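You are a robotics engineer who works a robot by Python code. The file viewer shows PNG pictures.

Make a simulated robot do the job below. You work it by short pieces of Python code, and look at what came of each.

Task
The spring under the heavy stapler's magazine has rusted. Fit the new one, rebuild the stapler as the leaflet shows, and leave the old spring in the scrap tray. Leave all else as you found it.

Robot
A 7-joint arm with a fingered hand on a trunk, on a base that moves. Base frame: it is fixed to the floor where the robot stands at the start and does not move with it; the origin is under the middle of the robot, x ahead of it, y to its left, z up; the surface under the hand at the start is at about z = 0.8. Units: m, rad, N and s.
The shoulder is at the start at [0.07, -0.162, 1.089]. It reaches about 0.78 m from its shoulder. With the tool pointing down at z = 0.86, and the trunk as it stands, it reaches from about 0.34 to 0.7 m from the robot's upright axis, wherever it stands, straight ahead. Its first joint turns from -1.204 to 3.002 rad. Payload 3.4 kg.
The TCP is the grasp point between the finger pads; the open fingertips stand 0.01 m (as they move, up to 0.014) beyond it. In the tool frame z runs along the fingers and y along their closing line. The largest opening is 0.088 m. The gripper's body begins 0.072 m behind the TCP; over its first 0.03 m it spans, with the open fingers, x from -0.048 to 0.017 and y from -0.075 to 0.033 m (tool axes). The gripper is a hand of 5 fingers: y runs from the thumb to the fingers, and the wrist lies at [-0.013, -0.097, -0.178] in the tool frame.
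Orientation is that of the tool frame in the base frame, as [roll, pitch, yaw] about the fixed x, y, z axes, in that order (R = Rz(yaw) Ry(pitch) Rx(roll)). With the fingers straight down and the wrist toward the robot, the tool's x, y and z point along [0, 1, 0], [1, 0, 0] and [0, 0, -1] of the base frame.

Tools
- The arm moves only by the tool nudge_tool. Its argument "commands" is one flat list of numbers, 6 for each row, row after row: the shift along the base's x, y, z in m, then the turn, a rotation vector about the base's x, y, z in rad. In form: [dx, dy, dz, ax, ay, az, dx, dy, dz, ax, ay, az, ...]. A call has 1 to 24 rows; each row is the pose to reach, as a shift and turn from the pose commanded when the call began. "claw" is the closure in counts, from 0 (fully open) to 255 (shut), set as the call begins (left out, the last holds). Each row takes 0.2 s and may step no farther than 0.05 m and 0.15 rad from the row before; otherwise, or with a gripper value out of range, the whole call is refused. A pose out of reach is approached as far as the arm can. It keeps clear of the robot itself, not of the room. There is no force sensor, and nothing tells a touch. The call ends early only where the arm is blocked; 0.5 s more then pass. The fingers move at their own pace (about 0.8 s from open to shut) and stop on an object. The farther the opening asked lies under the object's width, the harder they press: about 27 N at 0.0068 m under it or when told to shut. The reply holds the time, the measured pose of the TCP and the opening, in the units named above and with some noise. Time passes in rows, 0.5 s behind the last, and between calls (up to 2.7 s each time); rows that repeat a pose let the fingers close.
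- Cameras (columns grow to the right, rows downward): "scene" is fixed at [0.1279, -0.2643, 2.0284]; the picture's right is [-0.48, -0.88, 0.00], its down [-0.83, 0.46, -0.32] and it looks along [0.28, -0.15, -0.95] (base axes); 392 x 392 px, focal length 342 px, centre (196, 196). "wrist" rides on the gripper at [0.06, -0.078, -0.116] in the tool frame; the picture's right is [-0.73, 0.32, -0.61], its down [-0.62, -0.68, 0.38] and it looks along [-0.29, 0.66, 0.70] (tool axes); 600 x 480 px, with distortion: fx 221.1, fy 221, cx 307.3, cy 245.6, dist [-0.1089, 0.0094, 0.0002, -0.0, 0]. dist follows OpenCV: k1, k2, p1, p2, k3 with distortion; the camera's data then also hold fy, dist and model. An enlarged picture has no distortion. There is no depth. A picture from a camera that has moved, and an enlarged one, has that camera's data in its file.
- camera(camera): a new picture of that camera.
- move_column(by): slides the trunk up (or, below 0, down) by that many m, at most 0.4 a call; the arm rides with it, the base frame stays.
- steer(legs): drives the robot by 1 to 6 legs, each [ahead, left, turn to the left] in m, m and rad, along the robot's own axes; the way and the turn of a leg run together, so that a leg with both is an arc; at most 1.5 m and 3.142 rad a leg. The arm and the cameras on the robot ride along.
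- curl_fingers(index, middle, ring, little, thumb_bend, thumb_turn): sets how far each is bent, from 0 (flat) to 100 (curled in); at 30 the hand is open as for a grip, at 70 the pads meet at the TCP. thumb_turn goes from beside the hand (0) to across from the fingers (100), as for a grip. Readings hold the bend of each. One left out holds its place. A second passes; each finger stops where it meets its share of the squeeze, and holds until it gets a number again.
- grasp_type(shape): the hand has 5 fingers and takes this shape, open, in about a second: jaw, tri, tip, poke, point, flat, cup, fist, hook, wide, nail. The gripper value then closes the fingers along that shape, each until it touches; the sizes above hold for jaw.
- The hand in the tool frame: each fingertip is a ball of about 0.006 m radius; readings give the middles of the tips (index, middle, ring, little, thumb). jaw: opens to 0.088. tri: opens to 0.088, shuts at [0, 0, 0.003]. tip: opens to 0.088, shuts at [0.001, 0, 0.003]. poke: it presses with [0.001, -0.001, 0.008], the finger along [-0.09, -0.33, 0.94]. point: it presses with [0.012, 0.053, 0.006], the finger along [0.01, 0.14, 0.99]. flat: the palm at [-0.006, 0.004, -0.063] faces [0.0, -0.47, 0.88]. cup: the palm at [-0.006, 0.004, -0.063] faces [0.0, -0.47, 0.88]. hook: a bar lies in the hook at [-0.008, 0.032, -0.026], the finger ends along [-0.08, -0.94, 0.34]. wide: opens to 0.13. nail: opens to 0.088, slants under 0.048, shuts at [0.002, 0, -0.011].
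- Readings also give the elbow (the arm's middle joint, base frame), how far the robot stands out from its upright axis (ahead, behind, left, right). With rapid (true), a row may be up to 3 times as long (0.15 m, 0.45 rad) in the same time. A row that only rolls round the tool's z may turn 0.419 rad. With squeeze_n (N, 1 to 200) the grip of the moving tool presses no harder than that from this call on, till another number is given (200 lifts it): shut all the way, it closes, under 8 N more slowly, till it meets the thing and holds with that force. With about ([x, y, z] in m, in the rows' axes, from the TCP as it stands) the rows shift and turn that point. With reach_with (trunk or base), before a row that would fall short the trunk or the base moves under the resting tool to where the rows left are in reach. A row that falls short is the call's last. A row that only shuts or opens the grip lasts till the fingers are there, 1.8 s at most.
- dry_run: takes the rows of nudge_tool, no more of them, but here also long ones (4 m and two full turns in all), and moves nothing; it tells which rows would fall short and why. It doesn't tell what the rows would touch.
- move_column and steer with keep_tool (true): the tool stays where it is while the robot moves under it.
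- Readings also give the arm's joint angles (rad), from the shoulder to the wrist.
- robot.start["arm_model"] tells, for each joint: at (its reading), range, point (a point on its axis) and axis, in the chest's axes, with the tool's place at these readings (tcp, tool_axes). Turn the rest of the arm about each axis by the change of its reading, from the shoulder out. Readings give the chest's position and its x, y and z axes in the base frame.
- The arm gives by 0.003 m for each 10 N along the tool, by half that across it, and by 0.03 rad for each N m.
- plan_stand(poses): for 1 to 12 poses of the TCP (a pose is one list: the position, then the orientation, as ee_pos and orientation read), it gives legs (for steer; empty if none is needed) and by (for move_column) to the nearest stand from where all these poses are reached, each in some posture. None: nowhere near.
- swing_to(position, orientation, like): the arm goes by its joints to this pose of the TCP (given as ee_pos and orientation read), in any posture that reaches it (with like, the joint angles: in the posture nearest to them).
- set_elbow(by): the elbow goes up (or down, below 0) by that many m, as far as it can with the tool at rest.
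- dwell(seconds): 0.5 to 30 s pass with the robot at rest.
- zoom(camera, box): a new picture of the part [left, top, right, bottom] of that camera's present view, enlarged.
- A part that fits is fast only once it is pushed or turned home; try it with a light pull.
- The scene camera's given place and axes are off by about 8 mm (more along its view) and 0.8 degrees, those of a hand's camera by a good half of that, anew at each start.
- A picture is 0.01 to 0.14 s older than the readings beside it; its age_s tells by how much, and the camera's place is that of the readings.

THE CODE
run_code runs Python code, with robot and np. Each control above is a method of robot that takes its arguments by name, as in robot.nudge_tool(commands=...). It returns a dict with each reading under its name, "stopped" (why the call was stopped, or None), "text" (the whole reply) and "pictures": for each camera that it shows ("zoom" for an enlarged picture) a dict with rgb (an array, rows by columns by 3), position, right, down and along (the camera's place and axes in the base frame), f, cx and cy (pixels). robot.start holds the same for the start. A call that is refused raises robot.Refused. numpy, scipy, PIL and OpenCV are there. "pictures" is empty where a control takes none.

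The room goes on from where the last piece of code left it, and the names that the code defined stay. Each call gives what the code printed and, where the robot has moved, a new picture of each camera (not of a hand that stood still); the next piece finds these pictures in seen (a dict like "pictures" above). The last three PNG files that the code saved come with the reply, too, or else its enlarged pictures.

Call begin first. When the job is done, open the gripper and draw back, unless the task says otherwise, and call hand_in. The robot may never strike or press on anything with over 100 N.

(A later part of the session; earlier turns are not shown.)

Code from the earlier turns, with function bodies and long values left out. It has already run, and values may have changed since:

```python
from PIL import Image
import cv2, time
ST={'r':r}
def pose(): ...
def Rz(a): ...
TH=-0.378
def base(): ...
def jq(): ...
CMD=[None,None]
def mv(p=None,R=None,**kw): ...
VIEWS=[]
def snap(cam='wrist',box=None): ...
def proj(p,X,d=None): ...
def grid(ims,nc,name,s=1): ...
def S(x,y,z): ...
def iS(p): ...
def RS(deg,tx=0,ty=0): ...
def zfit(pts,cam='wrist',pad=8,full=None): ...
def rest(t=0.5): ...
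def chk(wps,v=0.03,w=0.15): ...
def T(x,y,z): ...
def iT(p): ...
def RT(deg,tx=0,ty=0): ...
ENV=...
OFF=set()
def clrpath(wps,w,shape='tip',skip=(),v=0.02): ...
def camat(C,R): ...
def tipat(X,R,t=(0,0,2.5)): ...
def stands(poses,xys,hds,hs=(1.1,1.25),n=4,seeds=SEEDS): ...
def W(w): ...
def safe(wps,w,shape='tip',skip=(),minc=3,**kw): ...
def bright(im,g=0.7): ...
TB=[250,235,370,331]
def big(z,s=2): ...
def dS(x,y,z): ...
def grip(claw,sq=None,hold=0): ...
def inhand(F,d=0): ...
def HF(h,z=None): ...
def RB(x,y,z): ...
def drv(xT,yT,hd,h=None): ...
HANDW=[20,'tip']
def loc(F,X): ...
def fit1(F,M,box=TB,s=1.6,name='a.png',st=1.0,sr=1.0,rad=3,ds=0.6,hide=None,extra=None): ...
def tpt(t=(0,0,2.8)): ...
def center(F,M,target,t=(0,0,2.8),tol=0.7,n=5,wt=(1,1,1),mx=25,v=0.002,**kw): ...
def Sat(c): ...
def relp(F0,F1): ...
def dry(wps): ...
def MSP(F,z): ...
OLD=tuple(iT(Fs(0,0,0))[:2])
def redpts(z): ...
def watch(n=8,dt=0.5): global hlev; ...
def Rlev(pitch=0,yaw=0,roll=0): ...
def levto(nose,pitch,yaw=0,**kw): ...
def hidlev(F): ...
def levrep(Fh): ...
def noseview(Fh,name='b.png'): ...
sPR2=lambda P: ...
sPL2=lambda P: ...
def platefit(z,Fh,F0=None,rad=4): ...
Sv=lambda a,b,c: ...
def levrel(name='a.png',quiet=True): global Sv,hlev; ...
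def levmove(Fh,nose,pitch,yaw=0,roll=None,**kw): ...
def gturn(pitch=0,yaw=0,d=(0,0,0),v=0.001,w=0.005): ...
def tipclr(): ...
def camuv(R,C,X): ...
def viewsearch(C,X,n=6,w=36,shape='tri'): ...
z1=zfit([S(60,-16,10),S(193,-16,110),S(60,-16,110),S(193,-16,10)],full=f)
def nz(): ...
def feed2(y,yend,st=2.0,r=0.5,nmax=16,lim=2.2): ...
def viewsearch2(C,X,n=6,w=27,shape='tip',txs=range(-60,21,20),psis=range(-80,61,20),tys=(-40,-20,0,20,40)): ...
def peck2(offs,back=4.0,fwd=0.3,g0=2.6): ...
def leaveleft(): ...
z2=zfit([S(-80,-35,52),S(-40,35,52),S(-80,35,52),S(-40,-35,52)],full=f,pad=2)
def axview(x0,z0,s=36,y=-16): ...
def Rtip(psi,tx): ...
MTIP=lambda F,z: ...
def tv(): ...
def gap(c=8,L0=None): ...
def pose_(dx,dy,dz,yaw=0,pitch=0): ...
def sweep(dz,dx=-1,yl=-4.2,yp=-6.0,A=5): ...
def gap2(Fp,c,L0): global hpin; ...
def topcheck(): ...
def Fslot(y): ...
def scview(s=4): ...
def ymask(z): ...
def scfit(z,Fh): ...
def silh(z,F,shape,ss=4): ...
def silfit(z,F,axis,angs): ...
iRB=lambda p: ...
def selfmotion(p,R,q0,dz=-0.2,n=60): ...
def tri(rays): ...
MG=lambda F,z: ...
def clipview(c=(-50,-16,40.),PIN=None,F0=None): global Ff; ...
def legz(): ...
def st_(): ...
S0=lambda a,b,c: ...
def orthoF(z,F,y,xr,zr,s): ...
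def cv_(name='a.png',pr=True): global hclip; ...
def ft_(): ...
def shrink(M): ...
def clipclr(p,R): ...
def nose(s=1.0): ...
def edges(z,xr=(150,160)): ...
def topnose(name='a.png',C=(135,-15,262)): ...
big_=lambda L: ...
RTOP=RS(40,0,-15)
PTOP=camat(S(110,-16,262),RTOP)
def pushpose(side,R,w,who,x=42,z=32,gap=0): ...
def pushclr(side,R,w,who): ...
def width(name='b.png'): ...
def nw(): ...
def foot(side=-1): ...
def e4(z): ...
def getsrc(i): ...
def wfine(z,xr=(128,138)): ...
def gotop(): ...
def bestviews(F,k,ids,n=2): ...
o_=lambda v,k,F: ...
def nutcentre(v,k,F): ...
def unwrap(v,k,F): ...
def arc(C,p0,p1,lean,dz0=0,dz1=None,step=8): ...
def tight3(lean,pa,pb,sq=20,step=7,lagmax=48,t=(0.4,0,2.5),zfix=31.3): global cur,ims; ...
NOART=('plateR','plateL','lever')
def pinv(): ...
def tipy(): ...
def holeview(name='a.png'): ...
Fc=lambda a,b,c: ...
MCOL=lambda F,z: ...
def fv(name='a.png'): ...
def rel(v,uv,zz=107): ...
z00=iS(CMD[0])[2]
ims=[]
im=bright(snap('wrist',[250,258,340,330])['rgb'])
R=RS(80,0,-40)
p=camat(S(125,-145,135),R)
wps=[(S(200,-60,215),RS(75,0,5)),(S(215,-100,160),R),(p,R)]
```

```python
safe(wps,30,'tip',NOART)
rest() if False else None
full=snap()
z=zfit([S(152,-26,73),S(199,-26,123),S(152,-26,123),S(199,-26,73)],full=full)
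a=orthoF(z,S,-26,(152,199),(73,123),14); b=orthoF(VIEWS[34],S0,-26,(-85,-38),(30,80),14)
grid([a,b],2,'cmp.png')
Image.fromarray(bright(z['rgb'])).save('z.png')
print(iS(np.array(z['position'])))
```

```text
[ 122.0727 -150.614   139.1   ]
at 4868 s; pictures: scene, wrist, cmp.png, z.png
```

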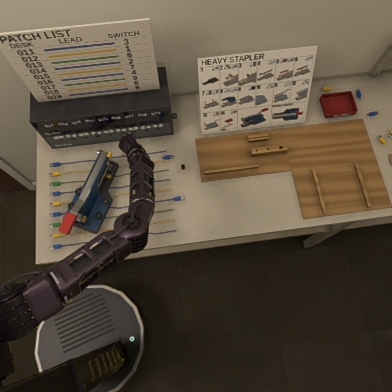

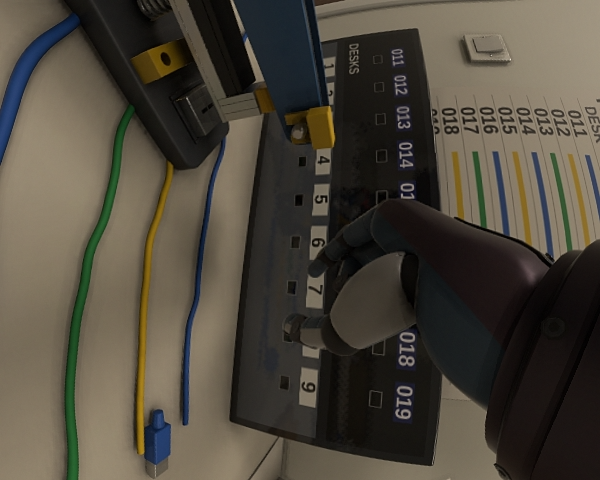

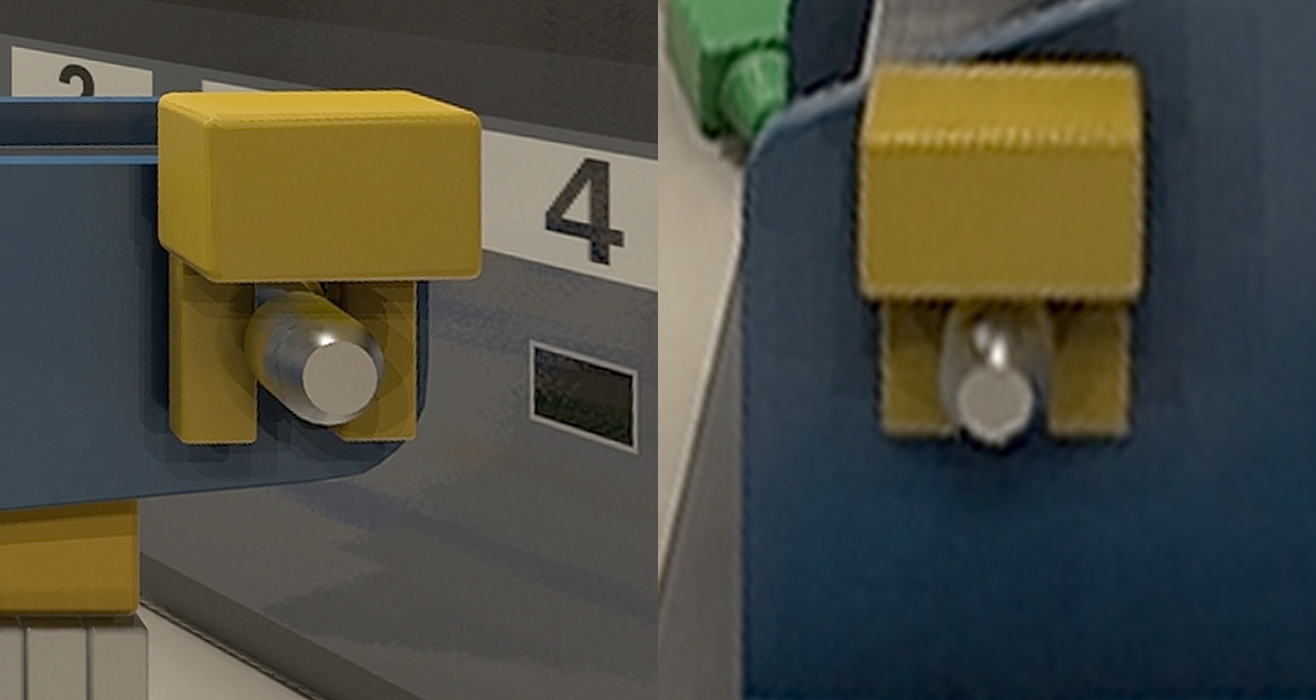

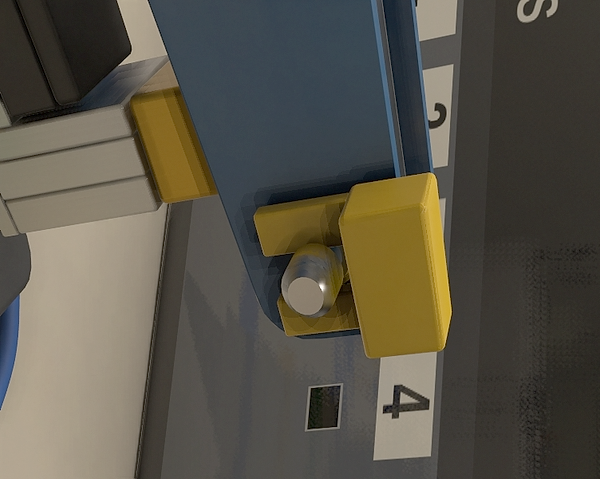

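```python
wps=[(S(215,-120,160),R),(S(170,-130,190),RS(40,5,0)),(RB(0.47,-0.38,1.0),RT(-20,-5,-10))]
print(chk(wps), clrpath(wps,30,'tip',NOART))
safe(wps,30,'tip',NOART)
z1=snap('scene',[190,35,330,145]); z2=snap('scene',[40,135,150,245])
Image.fromarray(bright(z1['rgb'])).resize((1100,int(1100*z1['rgb'].shape[0]/z1['rgb'].shape[1])),Image.BICUBIC).save('leaf.png')
Image.fromarray(bright(z2['rgb'])).resize((800,800),Image.BICUBIC).save('st.png')
print(len(VIEWS), [(v['id'],v['cam'],v['box']) for v in VIEWS[:40]])
```

```text
(0.017, 1.02, array([ 0.42,  1.24, -0.61,  2.08,  0.4 , -1.4 ,  1.37])) (51.7, 'index', 'switch')
Traceback (most recent call last):
  File "code573", line 3, in <module>
    safe(wps,30,'tip',NOART)
    ~~~~^^^^^^^^^^^^^^^^^^^^
  File "code38", line 17, in safe
    if c[0]<0.02 or c[1]<0.9 or k[0]<minc: raise Exception('unsafe %s %s'%(c,k))
                                           ^^^^^^^^^^^^^^^^^^^^^^^^^^^^^^^^^^^^^
Exception: unsafe (0.017, 1.02, array([ 0.42,  1.24, -0.61,  2.08,  0.4 , -1.4 ,  1.37])) (51.7, 'index', 'switch')
at 4868 s; pictures: none, as the robot has not moved
```

```python
for P,RR in [(RB(0.47,-0.38,1.0),RT(-20,-5,-10)),(RB(0.50,-0.36,1.0),RT(0,0,-10)),(RB(0.50,-0.36,1.0),RT(0,0,0)),(RB(0.52,-0.36,1.0),RT(0,-10,-15)),(RB(0.52,-0.36,1.0),RT(0,10,-15)),(RB(0.52,-0.36,1.0),RT(20,0,0))]:
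    wps=[(S(215,-120,160),R),(S(170,-130,190),RS(40,5,0)),(P,RR)]
    print(iT(P),chk(wps), clrpath(wps,30,'tip',NOART))
print(OLD if not callable(OLD) else iT(OLD(0,0,0)))
```

```text
[718.6501  69.8194 200.    ] (0.017, 1.02, array([ 0.42,  1.24, -0.61,  2.08,  0.4 , -1.4 ,  1.37])) (51.7, 'index', 'switch')
[741.6784  97.5629 200.    ] (0.33, 1.02, array([ 0.39,  1.22, -0.52,  1.97,  0.57, -1.08,  1.  ])) (51.7, 'index', 'switch')
[741.6784  97.5629 200.    ] (0.218, 1.02, array([ 0.61,  1.2 , -0.66,  1.87,  0.8 , -1.2 ,  0.87])) (51.7, 'index', 'switch')
[760.8433 103.2819 200.    ] (0.192, 1.02, array([ 0.49,  1.11, -0.62,  1.96,  0.34, -1.22,  0.97])) (51.7, 'index', 'switch')
[760.8433 103.2819 200.    ] (0.575, 1.02, array([ 0.29,  1.22, -0.44,  1.9 ,  0.57, -0.84,  1.06])) (51.7, 'index', 'switch')
[760.8433 103.2819 200.    ] (0.382, 1.02, array([ 0.65,  1.18, -0.65,  1.7 ,  1.06, -1.03,  0.34])) (51.7, 'index', 'switch')
(np.float64(748.0215260021901), np.float64(-238.63187185836264))
at 4868 s; pictures: none, as the robot has not moved
```

```python
wps=[(S(215,-120,160),R),(S(170,-130,190),RS(40,5,0)),(RB(0.52,-0.36,1.0),RT(0,10,-15))]
safe(wps,30,'tip',NOART)
z1=snap('scene',[190,35,330,145]); z2=snap('scene',[40,135,150,245])
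Image.fromarray(bright(z1['rgb'])).resize((1100,int(1100*z1['rgb'].shape[0]/z1['rgb'].shape[1])),Image.BICUBIC).save('leaf.png')
Image.fromarray(bright(z2['rgb'])).resize((800,800),Image.BICUBIC).save('st.png')
print(len(VIEWS), [(v['id'],v['cam'],None if v['box'] is None else np.round(v['box']).tolist()) for v in VIEWS[:40]])
```

```text
2416 [(0, 'wrist', [40, 40, 400, 328]), (1, 'wrist', [40, 40, 400, 328]), (2, 'wrist', [40, 40, 400, 328]), (3, 'wrist', [40, 40, 400, 328]), (4, 'wrist', [40, 40, 400, 328]), (5, 'wrist', None), (6, 'wrist', [196.0, 244.0, 326.0, 347.0]), (7, 'wrist', None), (8, 'wrist', [187.0, 212.0, 330.0, 326.0]), (9, 'wrist', None), (10, 'wrist', [97.0, 253.0, 277.0, 397.0]), (11, 'wrist', None), (12, 'wrist', [107.0, 298.0, 272.0, 430.0]), (13, 'wrist', None), (14, 'wrist', [201.0, 255.0, 336.0, 363.0]), (15, 'wrist', None), (16, 'wrist', [112.0, 218.0, 262.0, 339.0]), (17, 'wrist', None), (18, 'wrist', [98.0, 181.0, 264.0, 313.0]), (19, 'wrist', None), (20, 'wrist', [52.0, 142.0, 220.0, 276.0]), (21, 'wrist', None), (22, 'wrist', [167.0, 158.0, 307.0, 270.0]), (23, 'wrist', None), (24, 'wrist', [197.0, 200.0, 307.0, 288.0]), (25, 'wrist', None), (26, 'wrist', [157.0, 163.0, 364.0, 328.0]), (27, 'wrist', None), (28, 'wrist', [190.0, 133.0, 351.0, 261.0]), (29, 'wrist', [0.0, 0.0, 577.0, 462.0]), (30, 'wrist', None), (31, 'wrist', [154.0, 161.0, 317.0, 291.0]), (32, 'wrist', [0.0, 0.0, 600.0, 480.0]), (33, 'wrist', None), (34, 'wrist', [60.0, 93.0, 347.0, 323.0]), (35, 'scene', None), (36, 'scene', [69.0, 121.0, 165.0, 217.0]), (37, 'scene', None), (38, 'scene', [66.0, 118.0, 165.0, 217.0]), (39, 'wrist', None)]
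at 4873 s; pictures: scene, wrist, leaf.png, st.png
```

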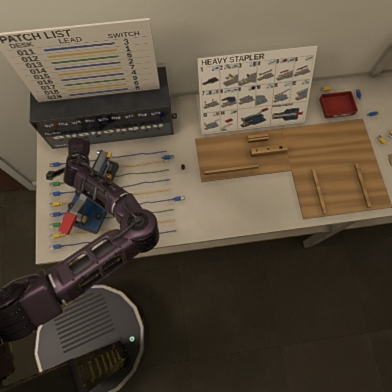

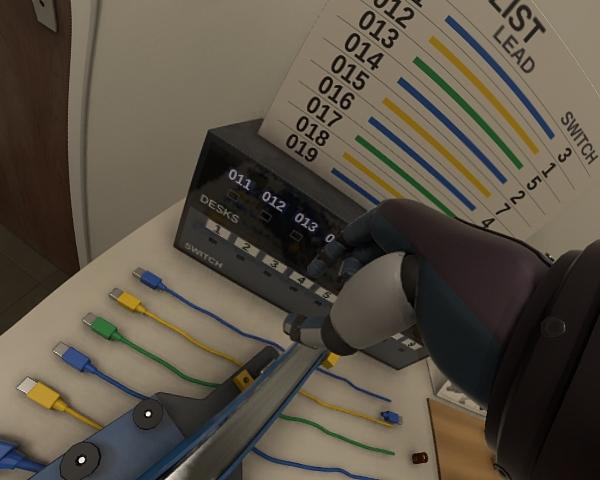

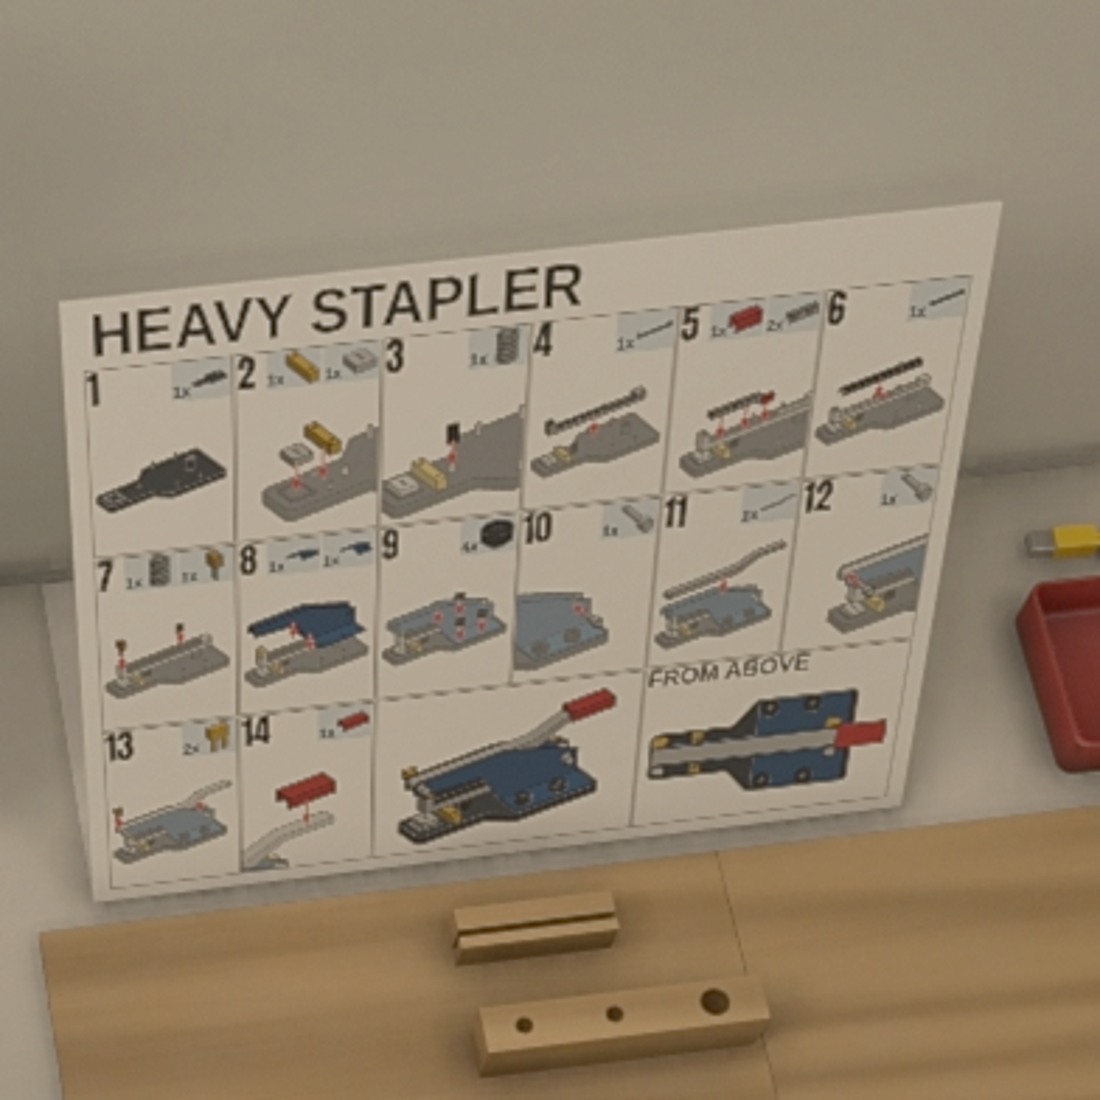

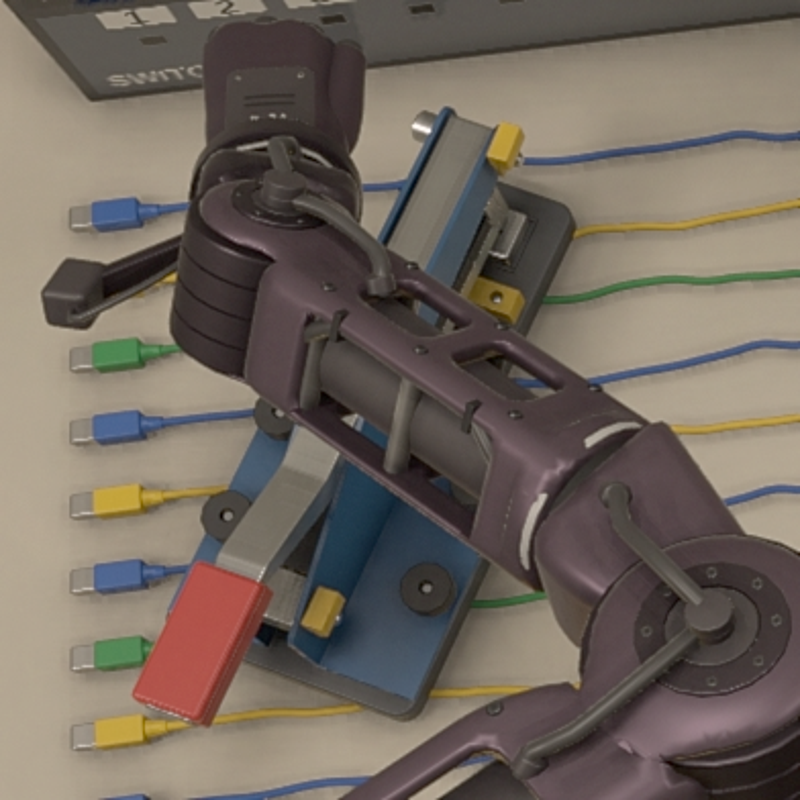

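```python
import linecache
hits=[]
for i in range(1,580):
    try:
        t=''.join(linecache.getlines('code%d'%i))
    except Exception as e: t=''
    if 'MSP' in t or 'OLD' in t: hits.append(i)
print(hits)
```

```text
[214, 215, 216, 217, 221, 222, 224, 225, 226, 227, 228, 229, 230, 574, 576]
at 4873 s; pictures: none, as the robot has not moved
```

```python
wps=[(RB(0.50,-0.36,1.05),RT(0,10,-15))]
print(chk(wps), clrpath(wps,30,'tip',NOART))
safe(wps,30,'tip',NOART)
drv(0.16,0.0,15,1.28)
print(Rz(-TH)@np.r_[base()[:2],0], np.degrees(base()[2]-TH), iT(pose()[0]))
R=RT(30); w=[(tipat(T(*OLD,140),R),R),(tipat(T(*OLD,48),R),R)]
print(chk(w),clrpath(w,28),dry(w)[:100])
print(chk(w+[(tipat(T(*OLD,16),R),R)]))
```

```text
(0.482, 1.134, array([ 0.73,  1.47, -0.92,  2.03,  0.65, -0.8 ,  1.26])) (57.0, 'wrist', 'leaflet')
base [ 0.1486 -0.0602 -0.116 ] T [ 0.1603 -0.0011]
[ 0.1603 -0.0011  0.    ] 15.01149423242757 [ 733.7224 -221.9815  273.5   ]
(0.57, 0.984, array([ 0.62,  1.05, -1.04,  1.23,  1.44, -0.49, -0.27])) (19.5, 'index', 'old') every row is in reach
fingertips at the last pose, as now bent (base frame): [[0.63, -0.495, 0.847],
(0.57, 0.952, array([ 0.58,  0.97, -0.99,  1.1 ,  1.51, -0.46, -0.42]))
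at 4877 s; pictures: scene, wrist
```

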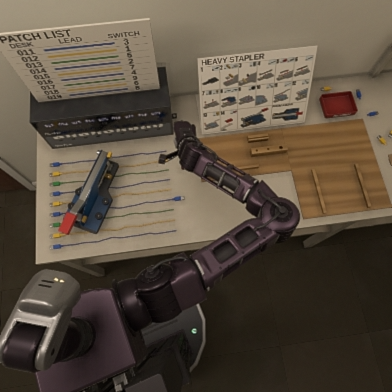

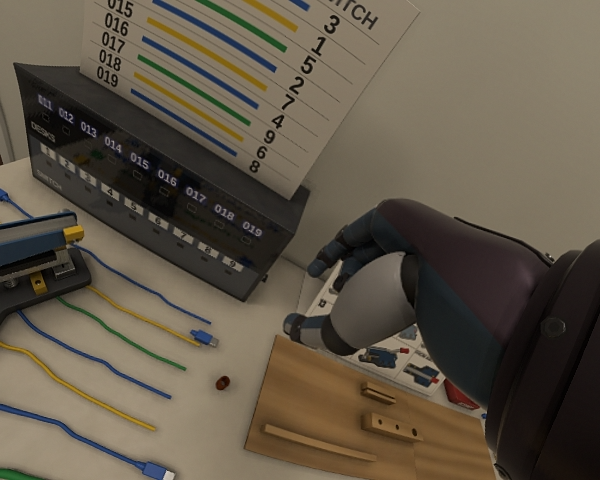

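```python
z=snap('scene',[300,70,380,150]); Image.fromarray(bright(z['rgb'])).resize((800,800),Image.BICUBIC).save('tray.png')
print(ENV.keys())
for nm,R in (('0',RT(0)),('ty-15',RT(0,0,-15)),('ty-25',RT(0,0,-25))):
    print(nm)
    stands([(tipat(T(930,-882,120),R),R),(tipat(T(930,-882,22),R),R)],[(0.18,y) for y in (-0.6,-0.7,-0.8,-0.9)],(0,15,30,45),hs=(1.1,1.2,1.28),n=3)
```

```text
dict_keys(['table', 'base', 'plateR', 'plateL', 'lever', 'mag', 'guide', 'switch', 'leaflet', 'blocks', 'nutRR', 'nutRF', 'nutLR', 'nutLF', 'pinF', 'pinR', 'pRF', 'pRR', 'pLR', 'pLF', 'studs', 'pkL', 'pkLev', 'pkR', 'magsw', 'old', 'newsp', 'pinRs', 'pinFs', 'clipR'])
0
    (0.44, 0.18, -0.7, 45, 1.1, [1.31, 1.58, -1.32, 1.16, 1.31, -0.97, 0.46])
    (0.42, 0.18, -0.8, 30, 1.1, [1.74, 1.01, -1.88, 1.13, -1.86, 0.96, -2.36])
    (0.38, 0.18, -0.7, 30, 1.1, [1.55, 1.19, -1.53, 1.06, 1.27, -0.99, 0.49])
ty-15
    (0.57, 0.18, -0.7, 45, 1.1, [1.29, 1.72, -1.46, 1.44, 0.99, -0.68, 0.86])
    (0.52, 0.18, -0.8, 45, 1.1, [1.75, 1.55, -1.87, 1.54, 0.79, -0.89, 1.11])
    (0.51, 0.18, -0.8, 45, 1.2, [1.16, 1.46, -1.58, 1.44, 0.56, -0.69, 1.44])
ty-25
    (0.57, 0.18, -0.7, 45, 1.1, [1.22, 1.77, -1.52, 1.56, 0.55, -0.55, 1.32])
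    (0.54, 0.18, -0.8, 45, 1.2, [1.01, 1.48, -1.53, 1.52, 0.15, -0.73, 1.81])
    (0.5, 0.18, -0.8, 45, 1.1, [1.37, 1.59, -1.58, 1.66, 0.46, -0.84, 1.41])
at 4877 s; pictures: tray.png
```

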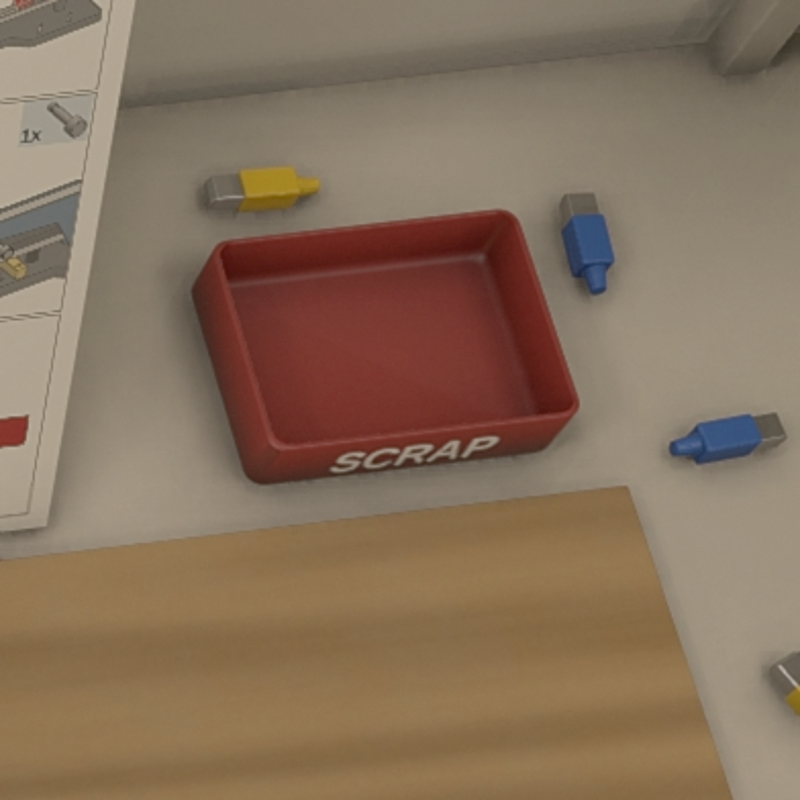

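```python
R=RT(30); w=[(tipat(T(*OLD,140),R),R),(tipat(T(*OLD,48),R),R)]
safe(w,28,claw=W(28),v=0.025); HANDW[0]=28; rest()
Fo0=Sat(iS(T(*OLD,12.6)))
Fs=fit1(Fo0,MSP,box=TB,s=1.8,sr=0.3,st=(2,2,0.6),rad=4); print(relp(T,Fs),loc(Fs,tpt((0.5,0,2.8))),ST['fit'])
```

```text
(array([ 747.8, -239.1,   12.7]), array([ -0. ,  -0.2, -27.6])) [ 0.0134  2.3906 33.0609] [ 0.  -0.6  0.1  0.  -0.2 -0. ]
at 4880 s; pictures: scene, wrist, a.png
```

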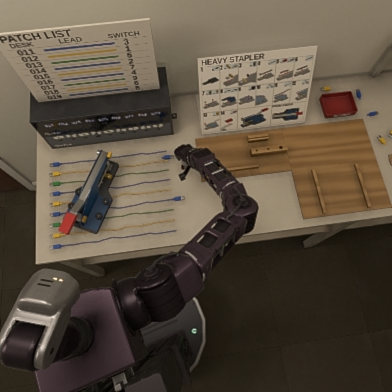

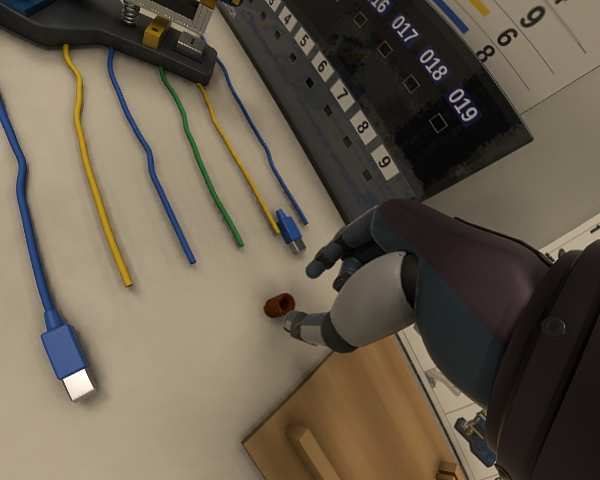

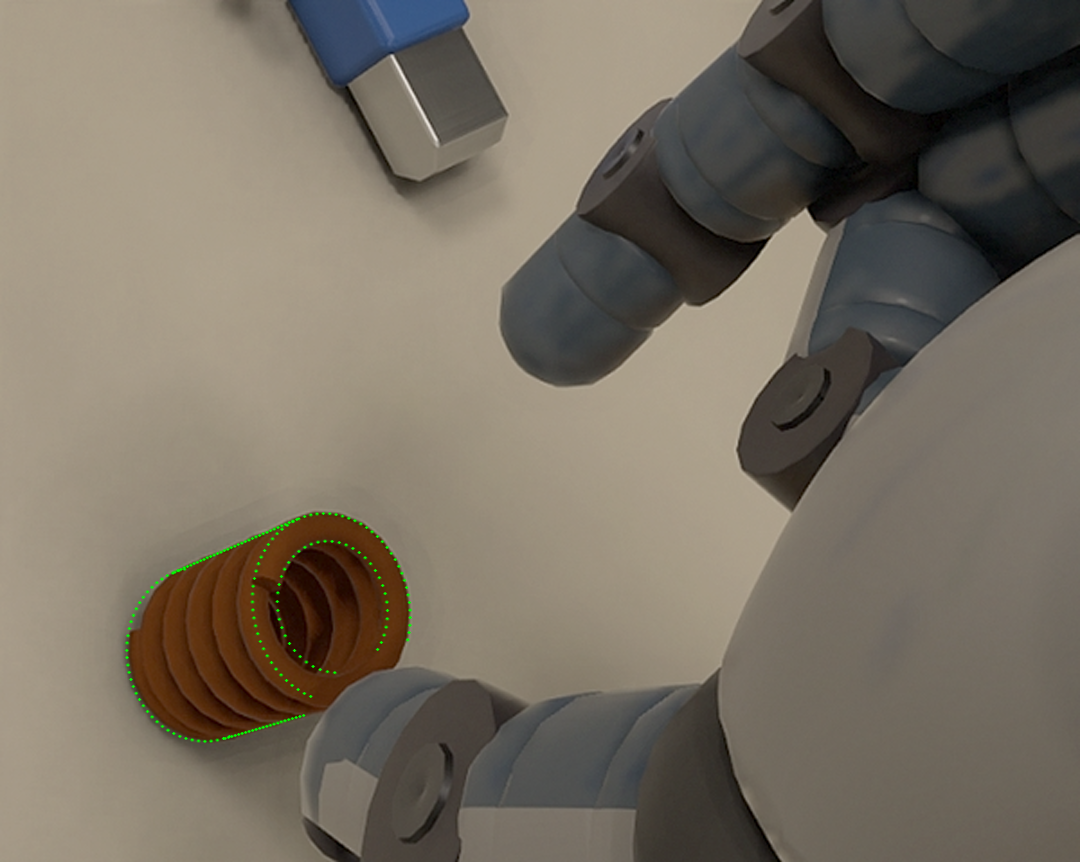

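```python
Fo0=Fs
Fs=center(Fo0,MSP,(0,0,14),n=2,box=TB,sr=0.3,st=0.8,rad=2,name=None,t=(0.5,0,2.8),mx=30,v=0.004)
Fs=center(Fo0,MSP,(0.2,0,3.5),box=TB,sr=0.3,st=0.8,rad=1.5,tol=0.7,name='a.png',t=(0.5,0,2.8),n=4); print(relp(T,Fs))
```

```text
c 0 [ 0.2  2.4 33. ] [-0.1 -0.   0.1 -0.  -0.2  0. ]
  c 1 [ 1.6 -0.3 15.2] [-0.4  1.  -0.4  0.1  0.   0. ]
  c 0 [ 1.6 -0.3 15.2] [-0.4  1.  -0.4  0.1 -0.1  0. ]
  c 1 [0.7 0.2 2.5] [-0.4 -1.  -0.9  0.1 -0.1 -0. ]
  c 2 [0.6 0.6 3.4] [-0.1  0.2 -0.4  0.  -0.1  0. ]
  c 3 [-0.9  0.4  4.2] [ 0.2 -1.5 -0.5  0.2 -0.1 -0. ]
(array([ 747.3, -240.5,   12.2]), array([  0.1,  -0.4, -27.6]))
at 4884 s; pictures: scene, wrist, a.png
```

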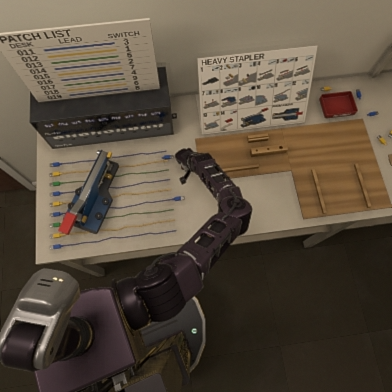

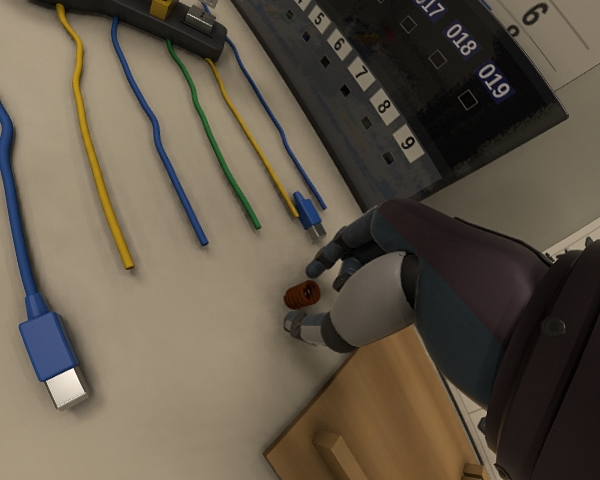

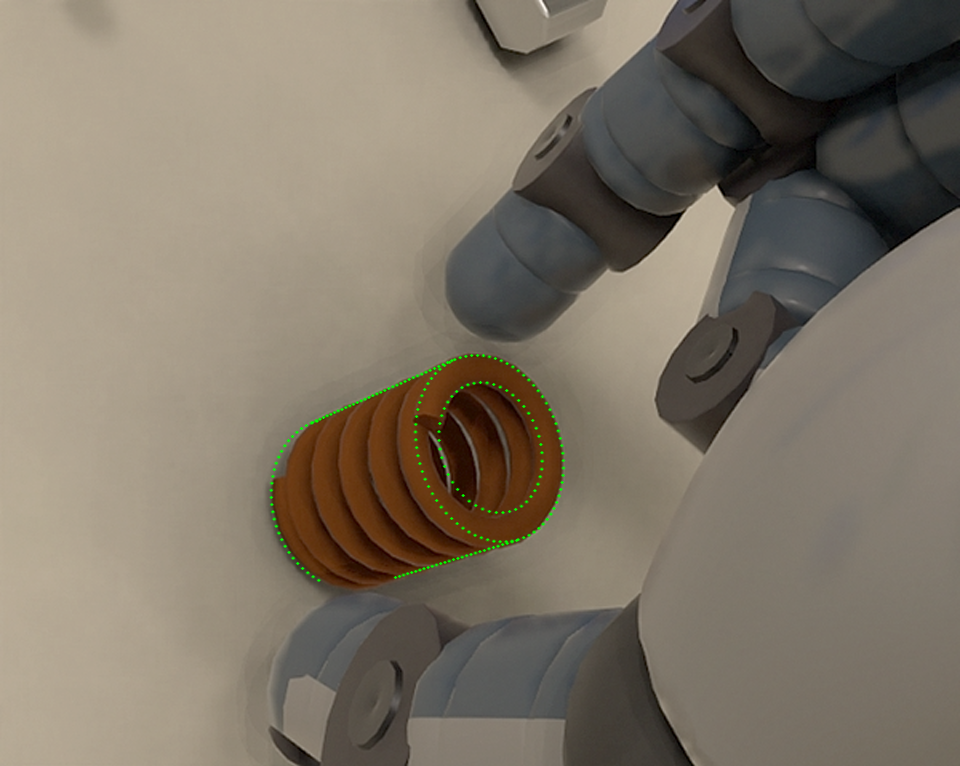

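```python
Fs=center(Fs,MSP,(0.0,0,3.5),box=TB,sr=0.3,st=0.8,rad=1.5,tol=0.65,name=None,t=(0.5,0,2.8),n=4)
a=loc(Fs,tpt((0.5,0,2.8))); print(a)
if np.hypot(a[0],a[1])<1.0:
    grip(255,sq=9,hold=2); HANDW[0]=12; Fs=fit1(Fs,MSP,name=None,sr=1,st=0.6,rad=1.5); hs=inhand(Fs); ims=[ST['zb']['rgb']]; print(hs[0]*1000)
    mv(CMD[0]+[0,0,0.03],v=0.004); rest(); Fs=fit1(HF(hs,snap()),MSP,name=None,sr=2,st=0.6,rad=1.5); print(ST['fit'],relp(T,Fs)); ims.append(ST['zb']['rgb']); hs=inhand(Fs)
    grid(ims,2,'a.png',0.8)
```

```text
c 0 [-0.8  0.5  4.1] [-0.1 -0.1  0.1  0.1 -0.1 -0. ]
  c 1 [ 0.  -0.4  2.7] [-0.4  0.7 -0.7 -0.  -0.2  0. ]
  c 2 [-0.1 -0.4  2.7] [-0.2  0.7 -0.7 -0.1 -0.1  0. ]
  c 3 [ 0.7 -0.9  5.6] [-1.5  1.4 -0.   0.  -0.   0. ]
[ 0.6607 -0.9363  5.5526]
at 4886 s; pictures: scene, wrist, 5950_zoom.png, 5952_zoom.png, 5954_zoom.png
```

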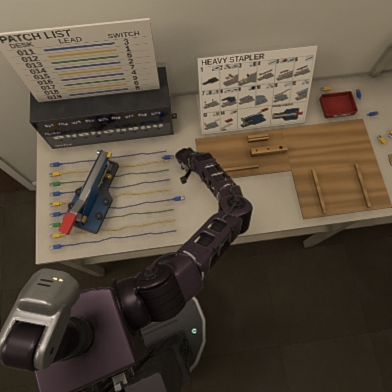

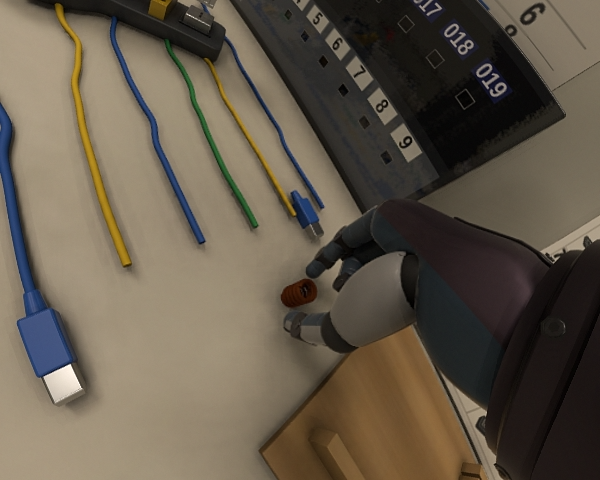

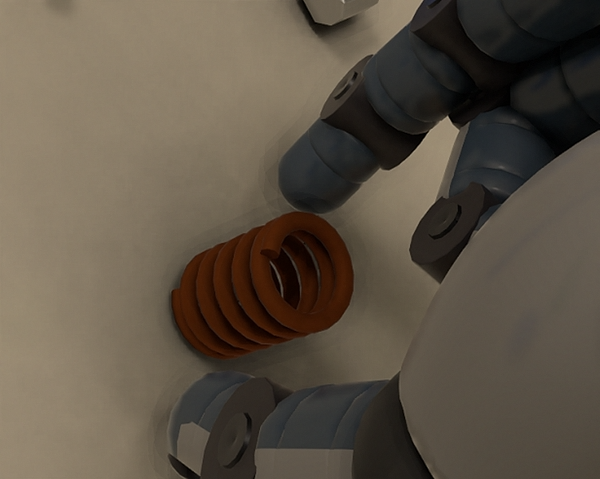

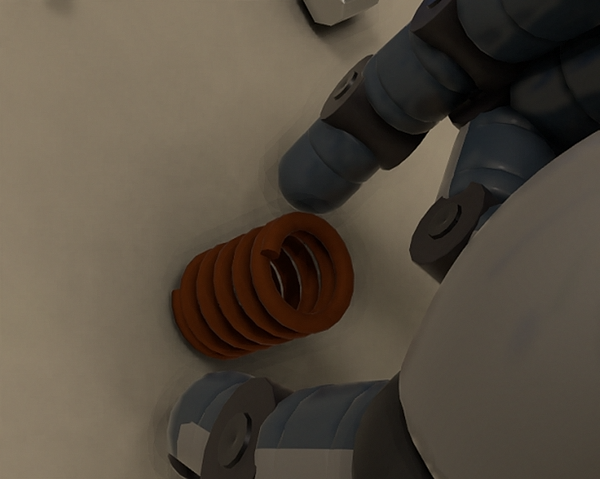

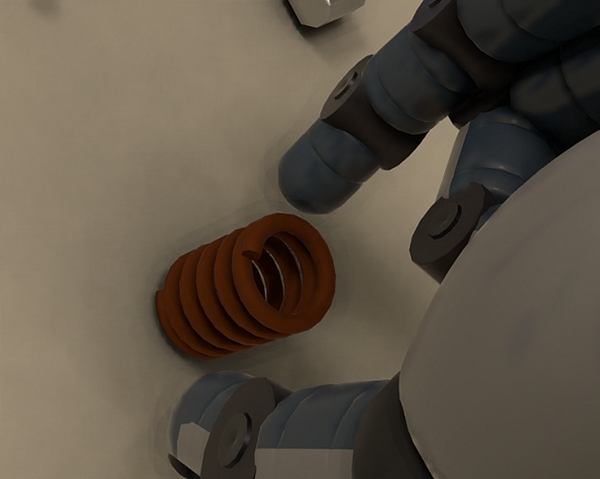

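```python
def lat():
    global Fs
    Fs=fit1(Fs,MSP,name=None,sr=0.3,st=0.8,rad=1.5); d=CMD[1].T@(Fs(0,0,0)-tpt((0.5,0,2.8)))*1000; print('  spring in tool',d.round(1)); return d
for i in range(5):
    d=lat()
    if abs(d[0])<0.7 and abs(d[1])<1.5 and 1.5<d[2]<4.6: break
    mv(CMD[0]+CMD[1]@(d-[0,0,3.2])*0.0007,v=0.002); rest()
else: d=lat()
if abs(d[0])<0.8 and abs(d[1])<1.5 and 1.5<d[2]<4.6:
    grip(255,sq=9,hold=2); HANDW[0]=12; Fs=fit1(Fs,MSP,name=None,sr=1,st=0.6,rad=1.5); hs=inhand(Fs); ims=[ST['zb']['rgb']]; print(hs[0]*1000)
    mv(CMD[0]+[0,0,0.03],v=0.004); rest(); Fs=fit1(HF(hs,snap()),MSP,name=None,sr=2,st=0.6,rad=1.5); print(ST['fit'],relp(T,Fs)); ims.append(ST['zb']['rgb']); hs=inhand(Fs)
    grid(ims,2,'a.png',0.8)
```

```text
spring in tool [1.1 0.4 5.4]
  spring in tool [-0.6  0.3  3.5]
grip 0.0073 [65.0, 99.0, 100.0, 100.0, 65.0, 100.0] [[-0.0002, 0.0095, 0.0039], [-0.007, -0.0031, -0.0464], [-0.0002, -0.013, 0.0021]]
[-0.1986 -0.9692  6.5139]
[-0.1 -0.   0.1 -0.4  0.2  0.2] (array([ 745.7, -240.4,   42.8]), array([ -1. ,  -0.6, -27.3]))
at 4891 s; pictures: scene, wrist, a.png
```

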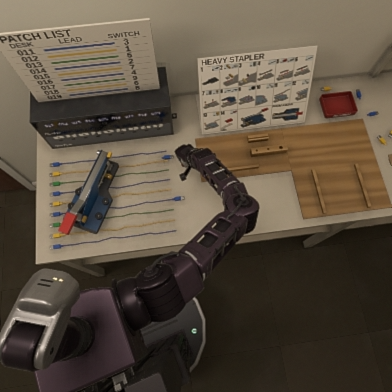

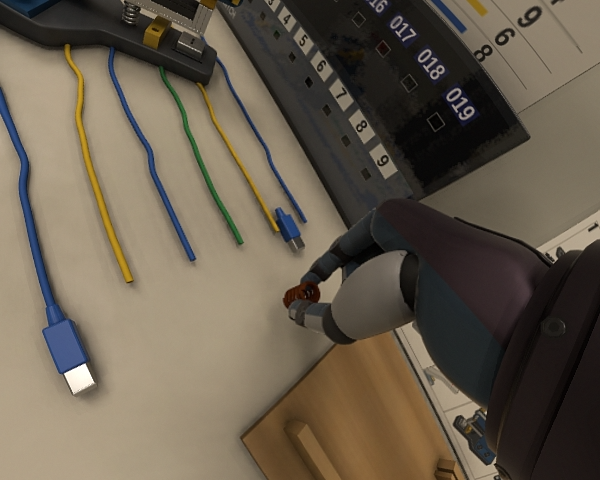

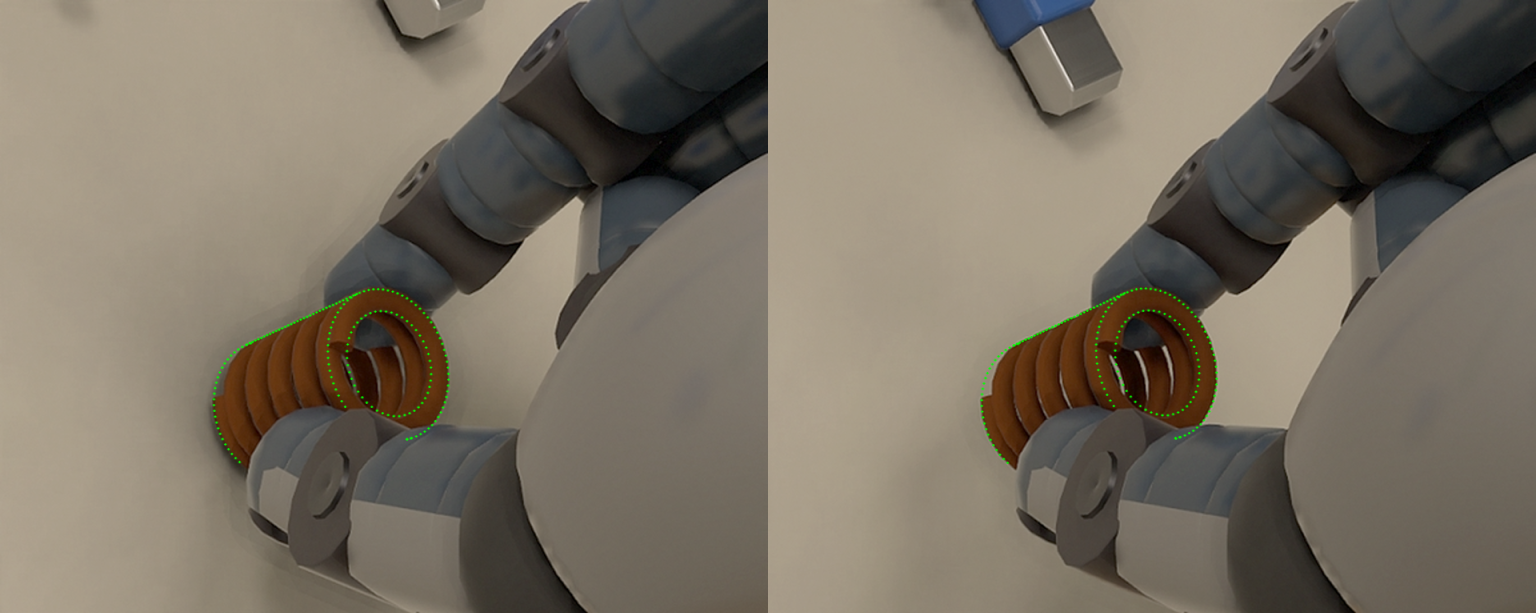

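```python
OFF.add('old') if isinstance(OFF,set) else OFF.append('old')
q0=np.array(jq()); print(q0.round(2)); print({k:v for k,v in ST['r'].items() if 'stands' in k or 'out' in k})
for nm,R in (('0',RT(0)),('15',RT(15)),('30',RT(30)),('-15',RT(-15))):
    print(nm)
    stands([(tipat(T(930,-882,120),R),R),(tipat(T(930,-882,22),R),R)],[(0.18,y) for y in (-0.65,-0.7,-0.75,-0.8,-0.85)],(15,25,35,45),hs=(1.12,1.17,1.22),n=3,seeds=[q0])
```

```text
[ 0.65  1.06 -1.09  1.24  1.44 -0.48 -0.24]
{'stands out': [0.545, 0.261, 0.261, 0.492]}
0
    (0.43, 0.18, -0.8, 45, 1.17, [0.86, 1.38, -0.94, 1.25, 1.03, -0.96, 0.78])
    (0.42, 0.18, -0.7, 45, 1.12, [0.71, 1.58, -0.8, 1.16, 1.33, -0.9, 0.48])
    (0.41, 0.18, -0.75, 45, 1.17, [0.76, 1.47, -0.91, 1.21, 1.16, -0.86, 0.67])
15
    (0.43, 0.18, -0.8, 45, 1.12, [0.96, 1.43, -0.91, 1.22, 1.27, -0.98, 0.35])
    (0.42, 0.18, -0.75, 45, 1.12, [0.83, 1.51, -0.84, 1.16, 1.42, -0.91, 0.2])
    (0.41, 0.18, -0.85, 45, 1.17, [0.95, 1.3, -0.98, 1.21, 1.14, -0.91, 0.49])
30
    (0.41, 0.18, -0.85, 45, 1.12, [1.06, 1.33, -0.95, 1.14, 1.39, -0.99, 0.04])
    (0.38, 0.18, -0.8, 45, 1.12, [0.95, 1.41, -0.86, 1.1, 1.51, -0.97, -0.1])
    (0.34, 0.18, -0.85, 35, 1.12, [1.27, 1.06, -1.11, 1.04, 1.33, -1.02, 0.03])
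-15
    (0.39, 0.18, -0.65, 45, 1.12, [0.6, 1.61, -0.74, 1.11, 1.26, -0.93, 0.71])
    (0.38, 0.18, -0.7, 45, 1.17, [0.68, 1.5, -0.87, 1.17, 1.09, -0.92, 0.91])
    (0.37, 0.18, -0.75, 45, 1.17, [0.8, 1.42, -0.9, 1.23, 0.97, -1.04, 1.01])
at 4891 s; pictures: none, as the robot has not moved
```

```python
import re
ss=set()
for i in range(1,590):
    t=''.join(linecache.getlines('code%d'%i))
    for m in re.findall(r'drv\(([^)]*)\)',t):
        try:
            v=eval('('+m+')')
            if v[1]<-0.4: ss.add(v)
        except Exception: pass
print(sorted(ss,key=lambda v:v[1]))
w=[(CMD[0]+[0,0,0.06],None),(RB(0.34,-0.455,0.96),RT(-20))]
print(iT(w[-1][0]),chk(w),clrpath(w,12),dry(w)[:80])
```

```text
[]
[ 606.6119 -352.6087  160.    ] (0.431, 1.014, array([ 0.35,  1.76, -1.09,  2.08,  0.42, -0.73,  1.75])) (59.4, 'wrist', 'leaflet') every row is in reach
fingertips at the last pose, as now bent (base frame): [[0
at 4891 s; pictures: scene, wrist
```

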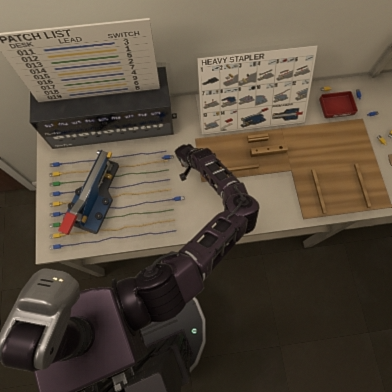

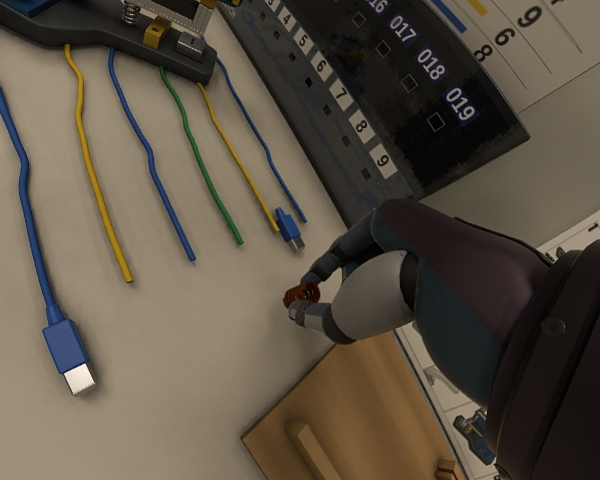

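```python
w=[(CMD[0]+[0,0,0.05],None),(tipat(T(725,-245,130),RT(0)),RT(0))]
print(chk(w),clrpath(w,12)); safe(w,12,v=0.02); rest()
z=snap('scene'); zb=big(z,2.5); im=zb['rgb'].copy()
for yT in (-400,-800):
    P=np.array([T(180+261*np.cos(a),yT+261*np.sin(a),-600) for a in np.linspace(0,6.28,60)])
    for u,v in proj(zb,P): cv2.circle(im,(int(u),int(v)),2,(0,255,0),-1)
Image.fromarray(im).save('a.png')
print(np.round(jq(),2),ST['r']['stands out'],iT(np.array(ST['r']['elbow'])))
```

```text
(0.572, 1.009, array([ 0.59,  1.25, -0.96,  1.74,  0.7 , -0.84,  0.97])) (57.0, 'wrist', 'leaflet')
[ 0.59  1.24 -0.95  1.74  0.7  -0.86  0.97] [0.521, 0.261, 0.261, 0.517] [ 421.526  -394.1562  389.7   ]
at 4894 s; pictures: scene, wrist, a.png
```

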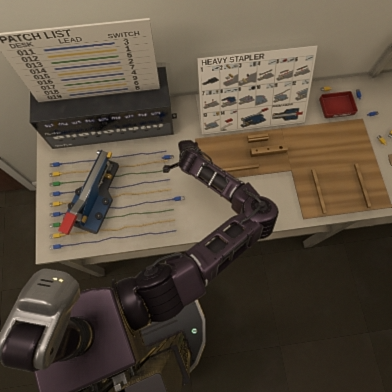

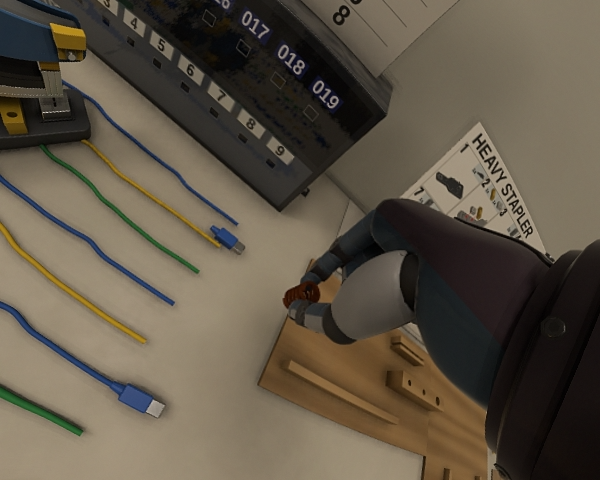

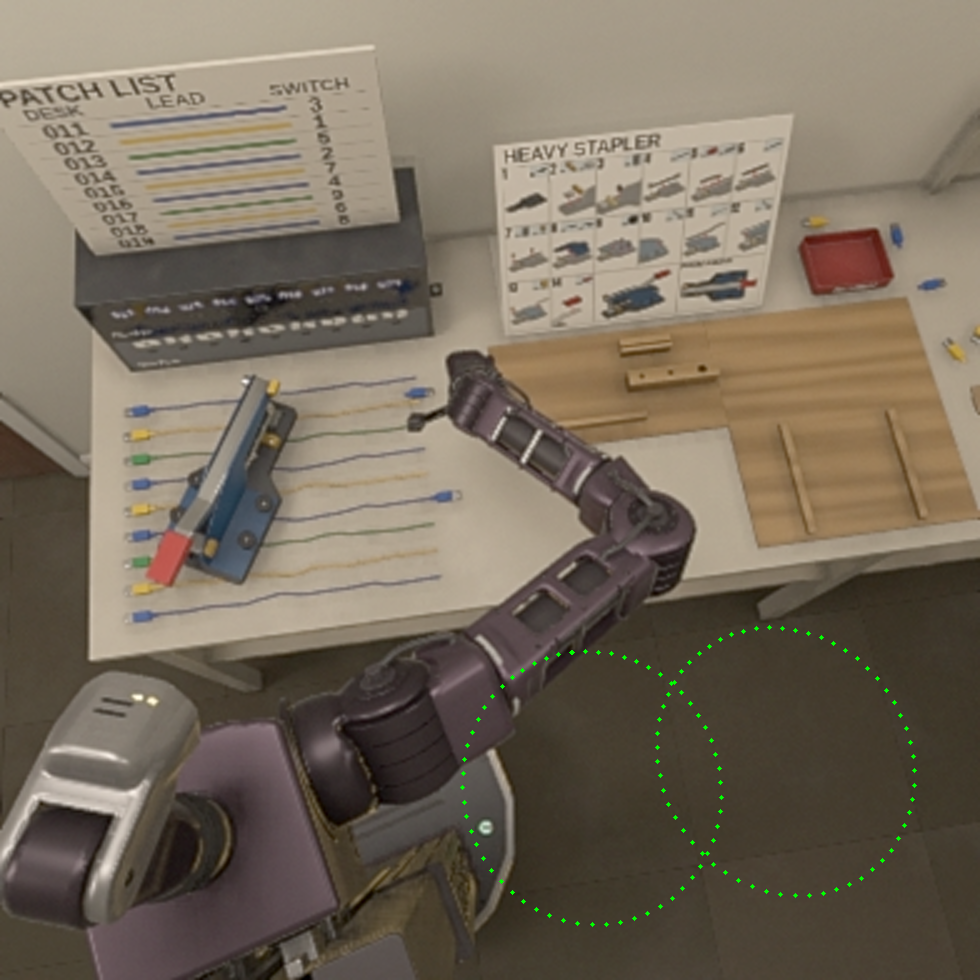

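```python
drv(0.17,-0.40,15); print(iT(pose()[0]))
drv(0.17,-0.40,30); print(iT(pose()[0]))
z=snap('wrist',TB); Fs=fit1(HF(hs,z),MSP,name=None,sr=2,st=0.6,rad=1.5); print(ST['fit'],relp(T,Fs))
```

```text
base [ 0.0142 -0.4362 -0.111 ] T [ 0.1742 -0.4002]
[ 737.4751 -636.2414  133.3   ]
base [ 0.0057 -0.4337  0.144 ] T [ 0.1654 -0.401 ]
[ 775.4028 -484.6414  133.1   ]
[-1.   0.5 -0.3  1.3  0.1  0. ] (array([ 775. , -483.5,  126.7]), array([  0.5,  -1. , -42. ]))
at 4898 s; pictures: scene, wrist, 5975_zoom.png, 5976_zoom.png
```

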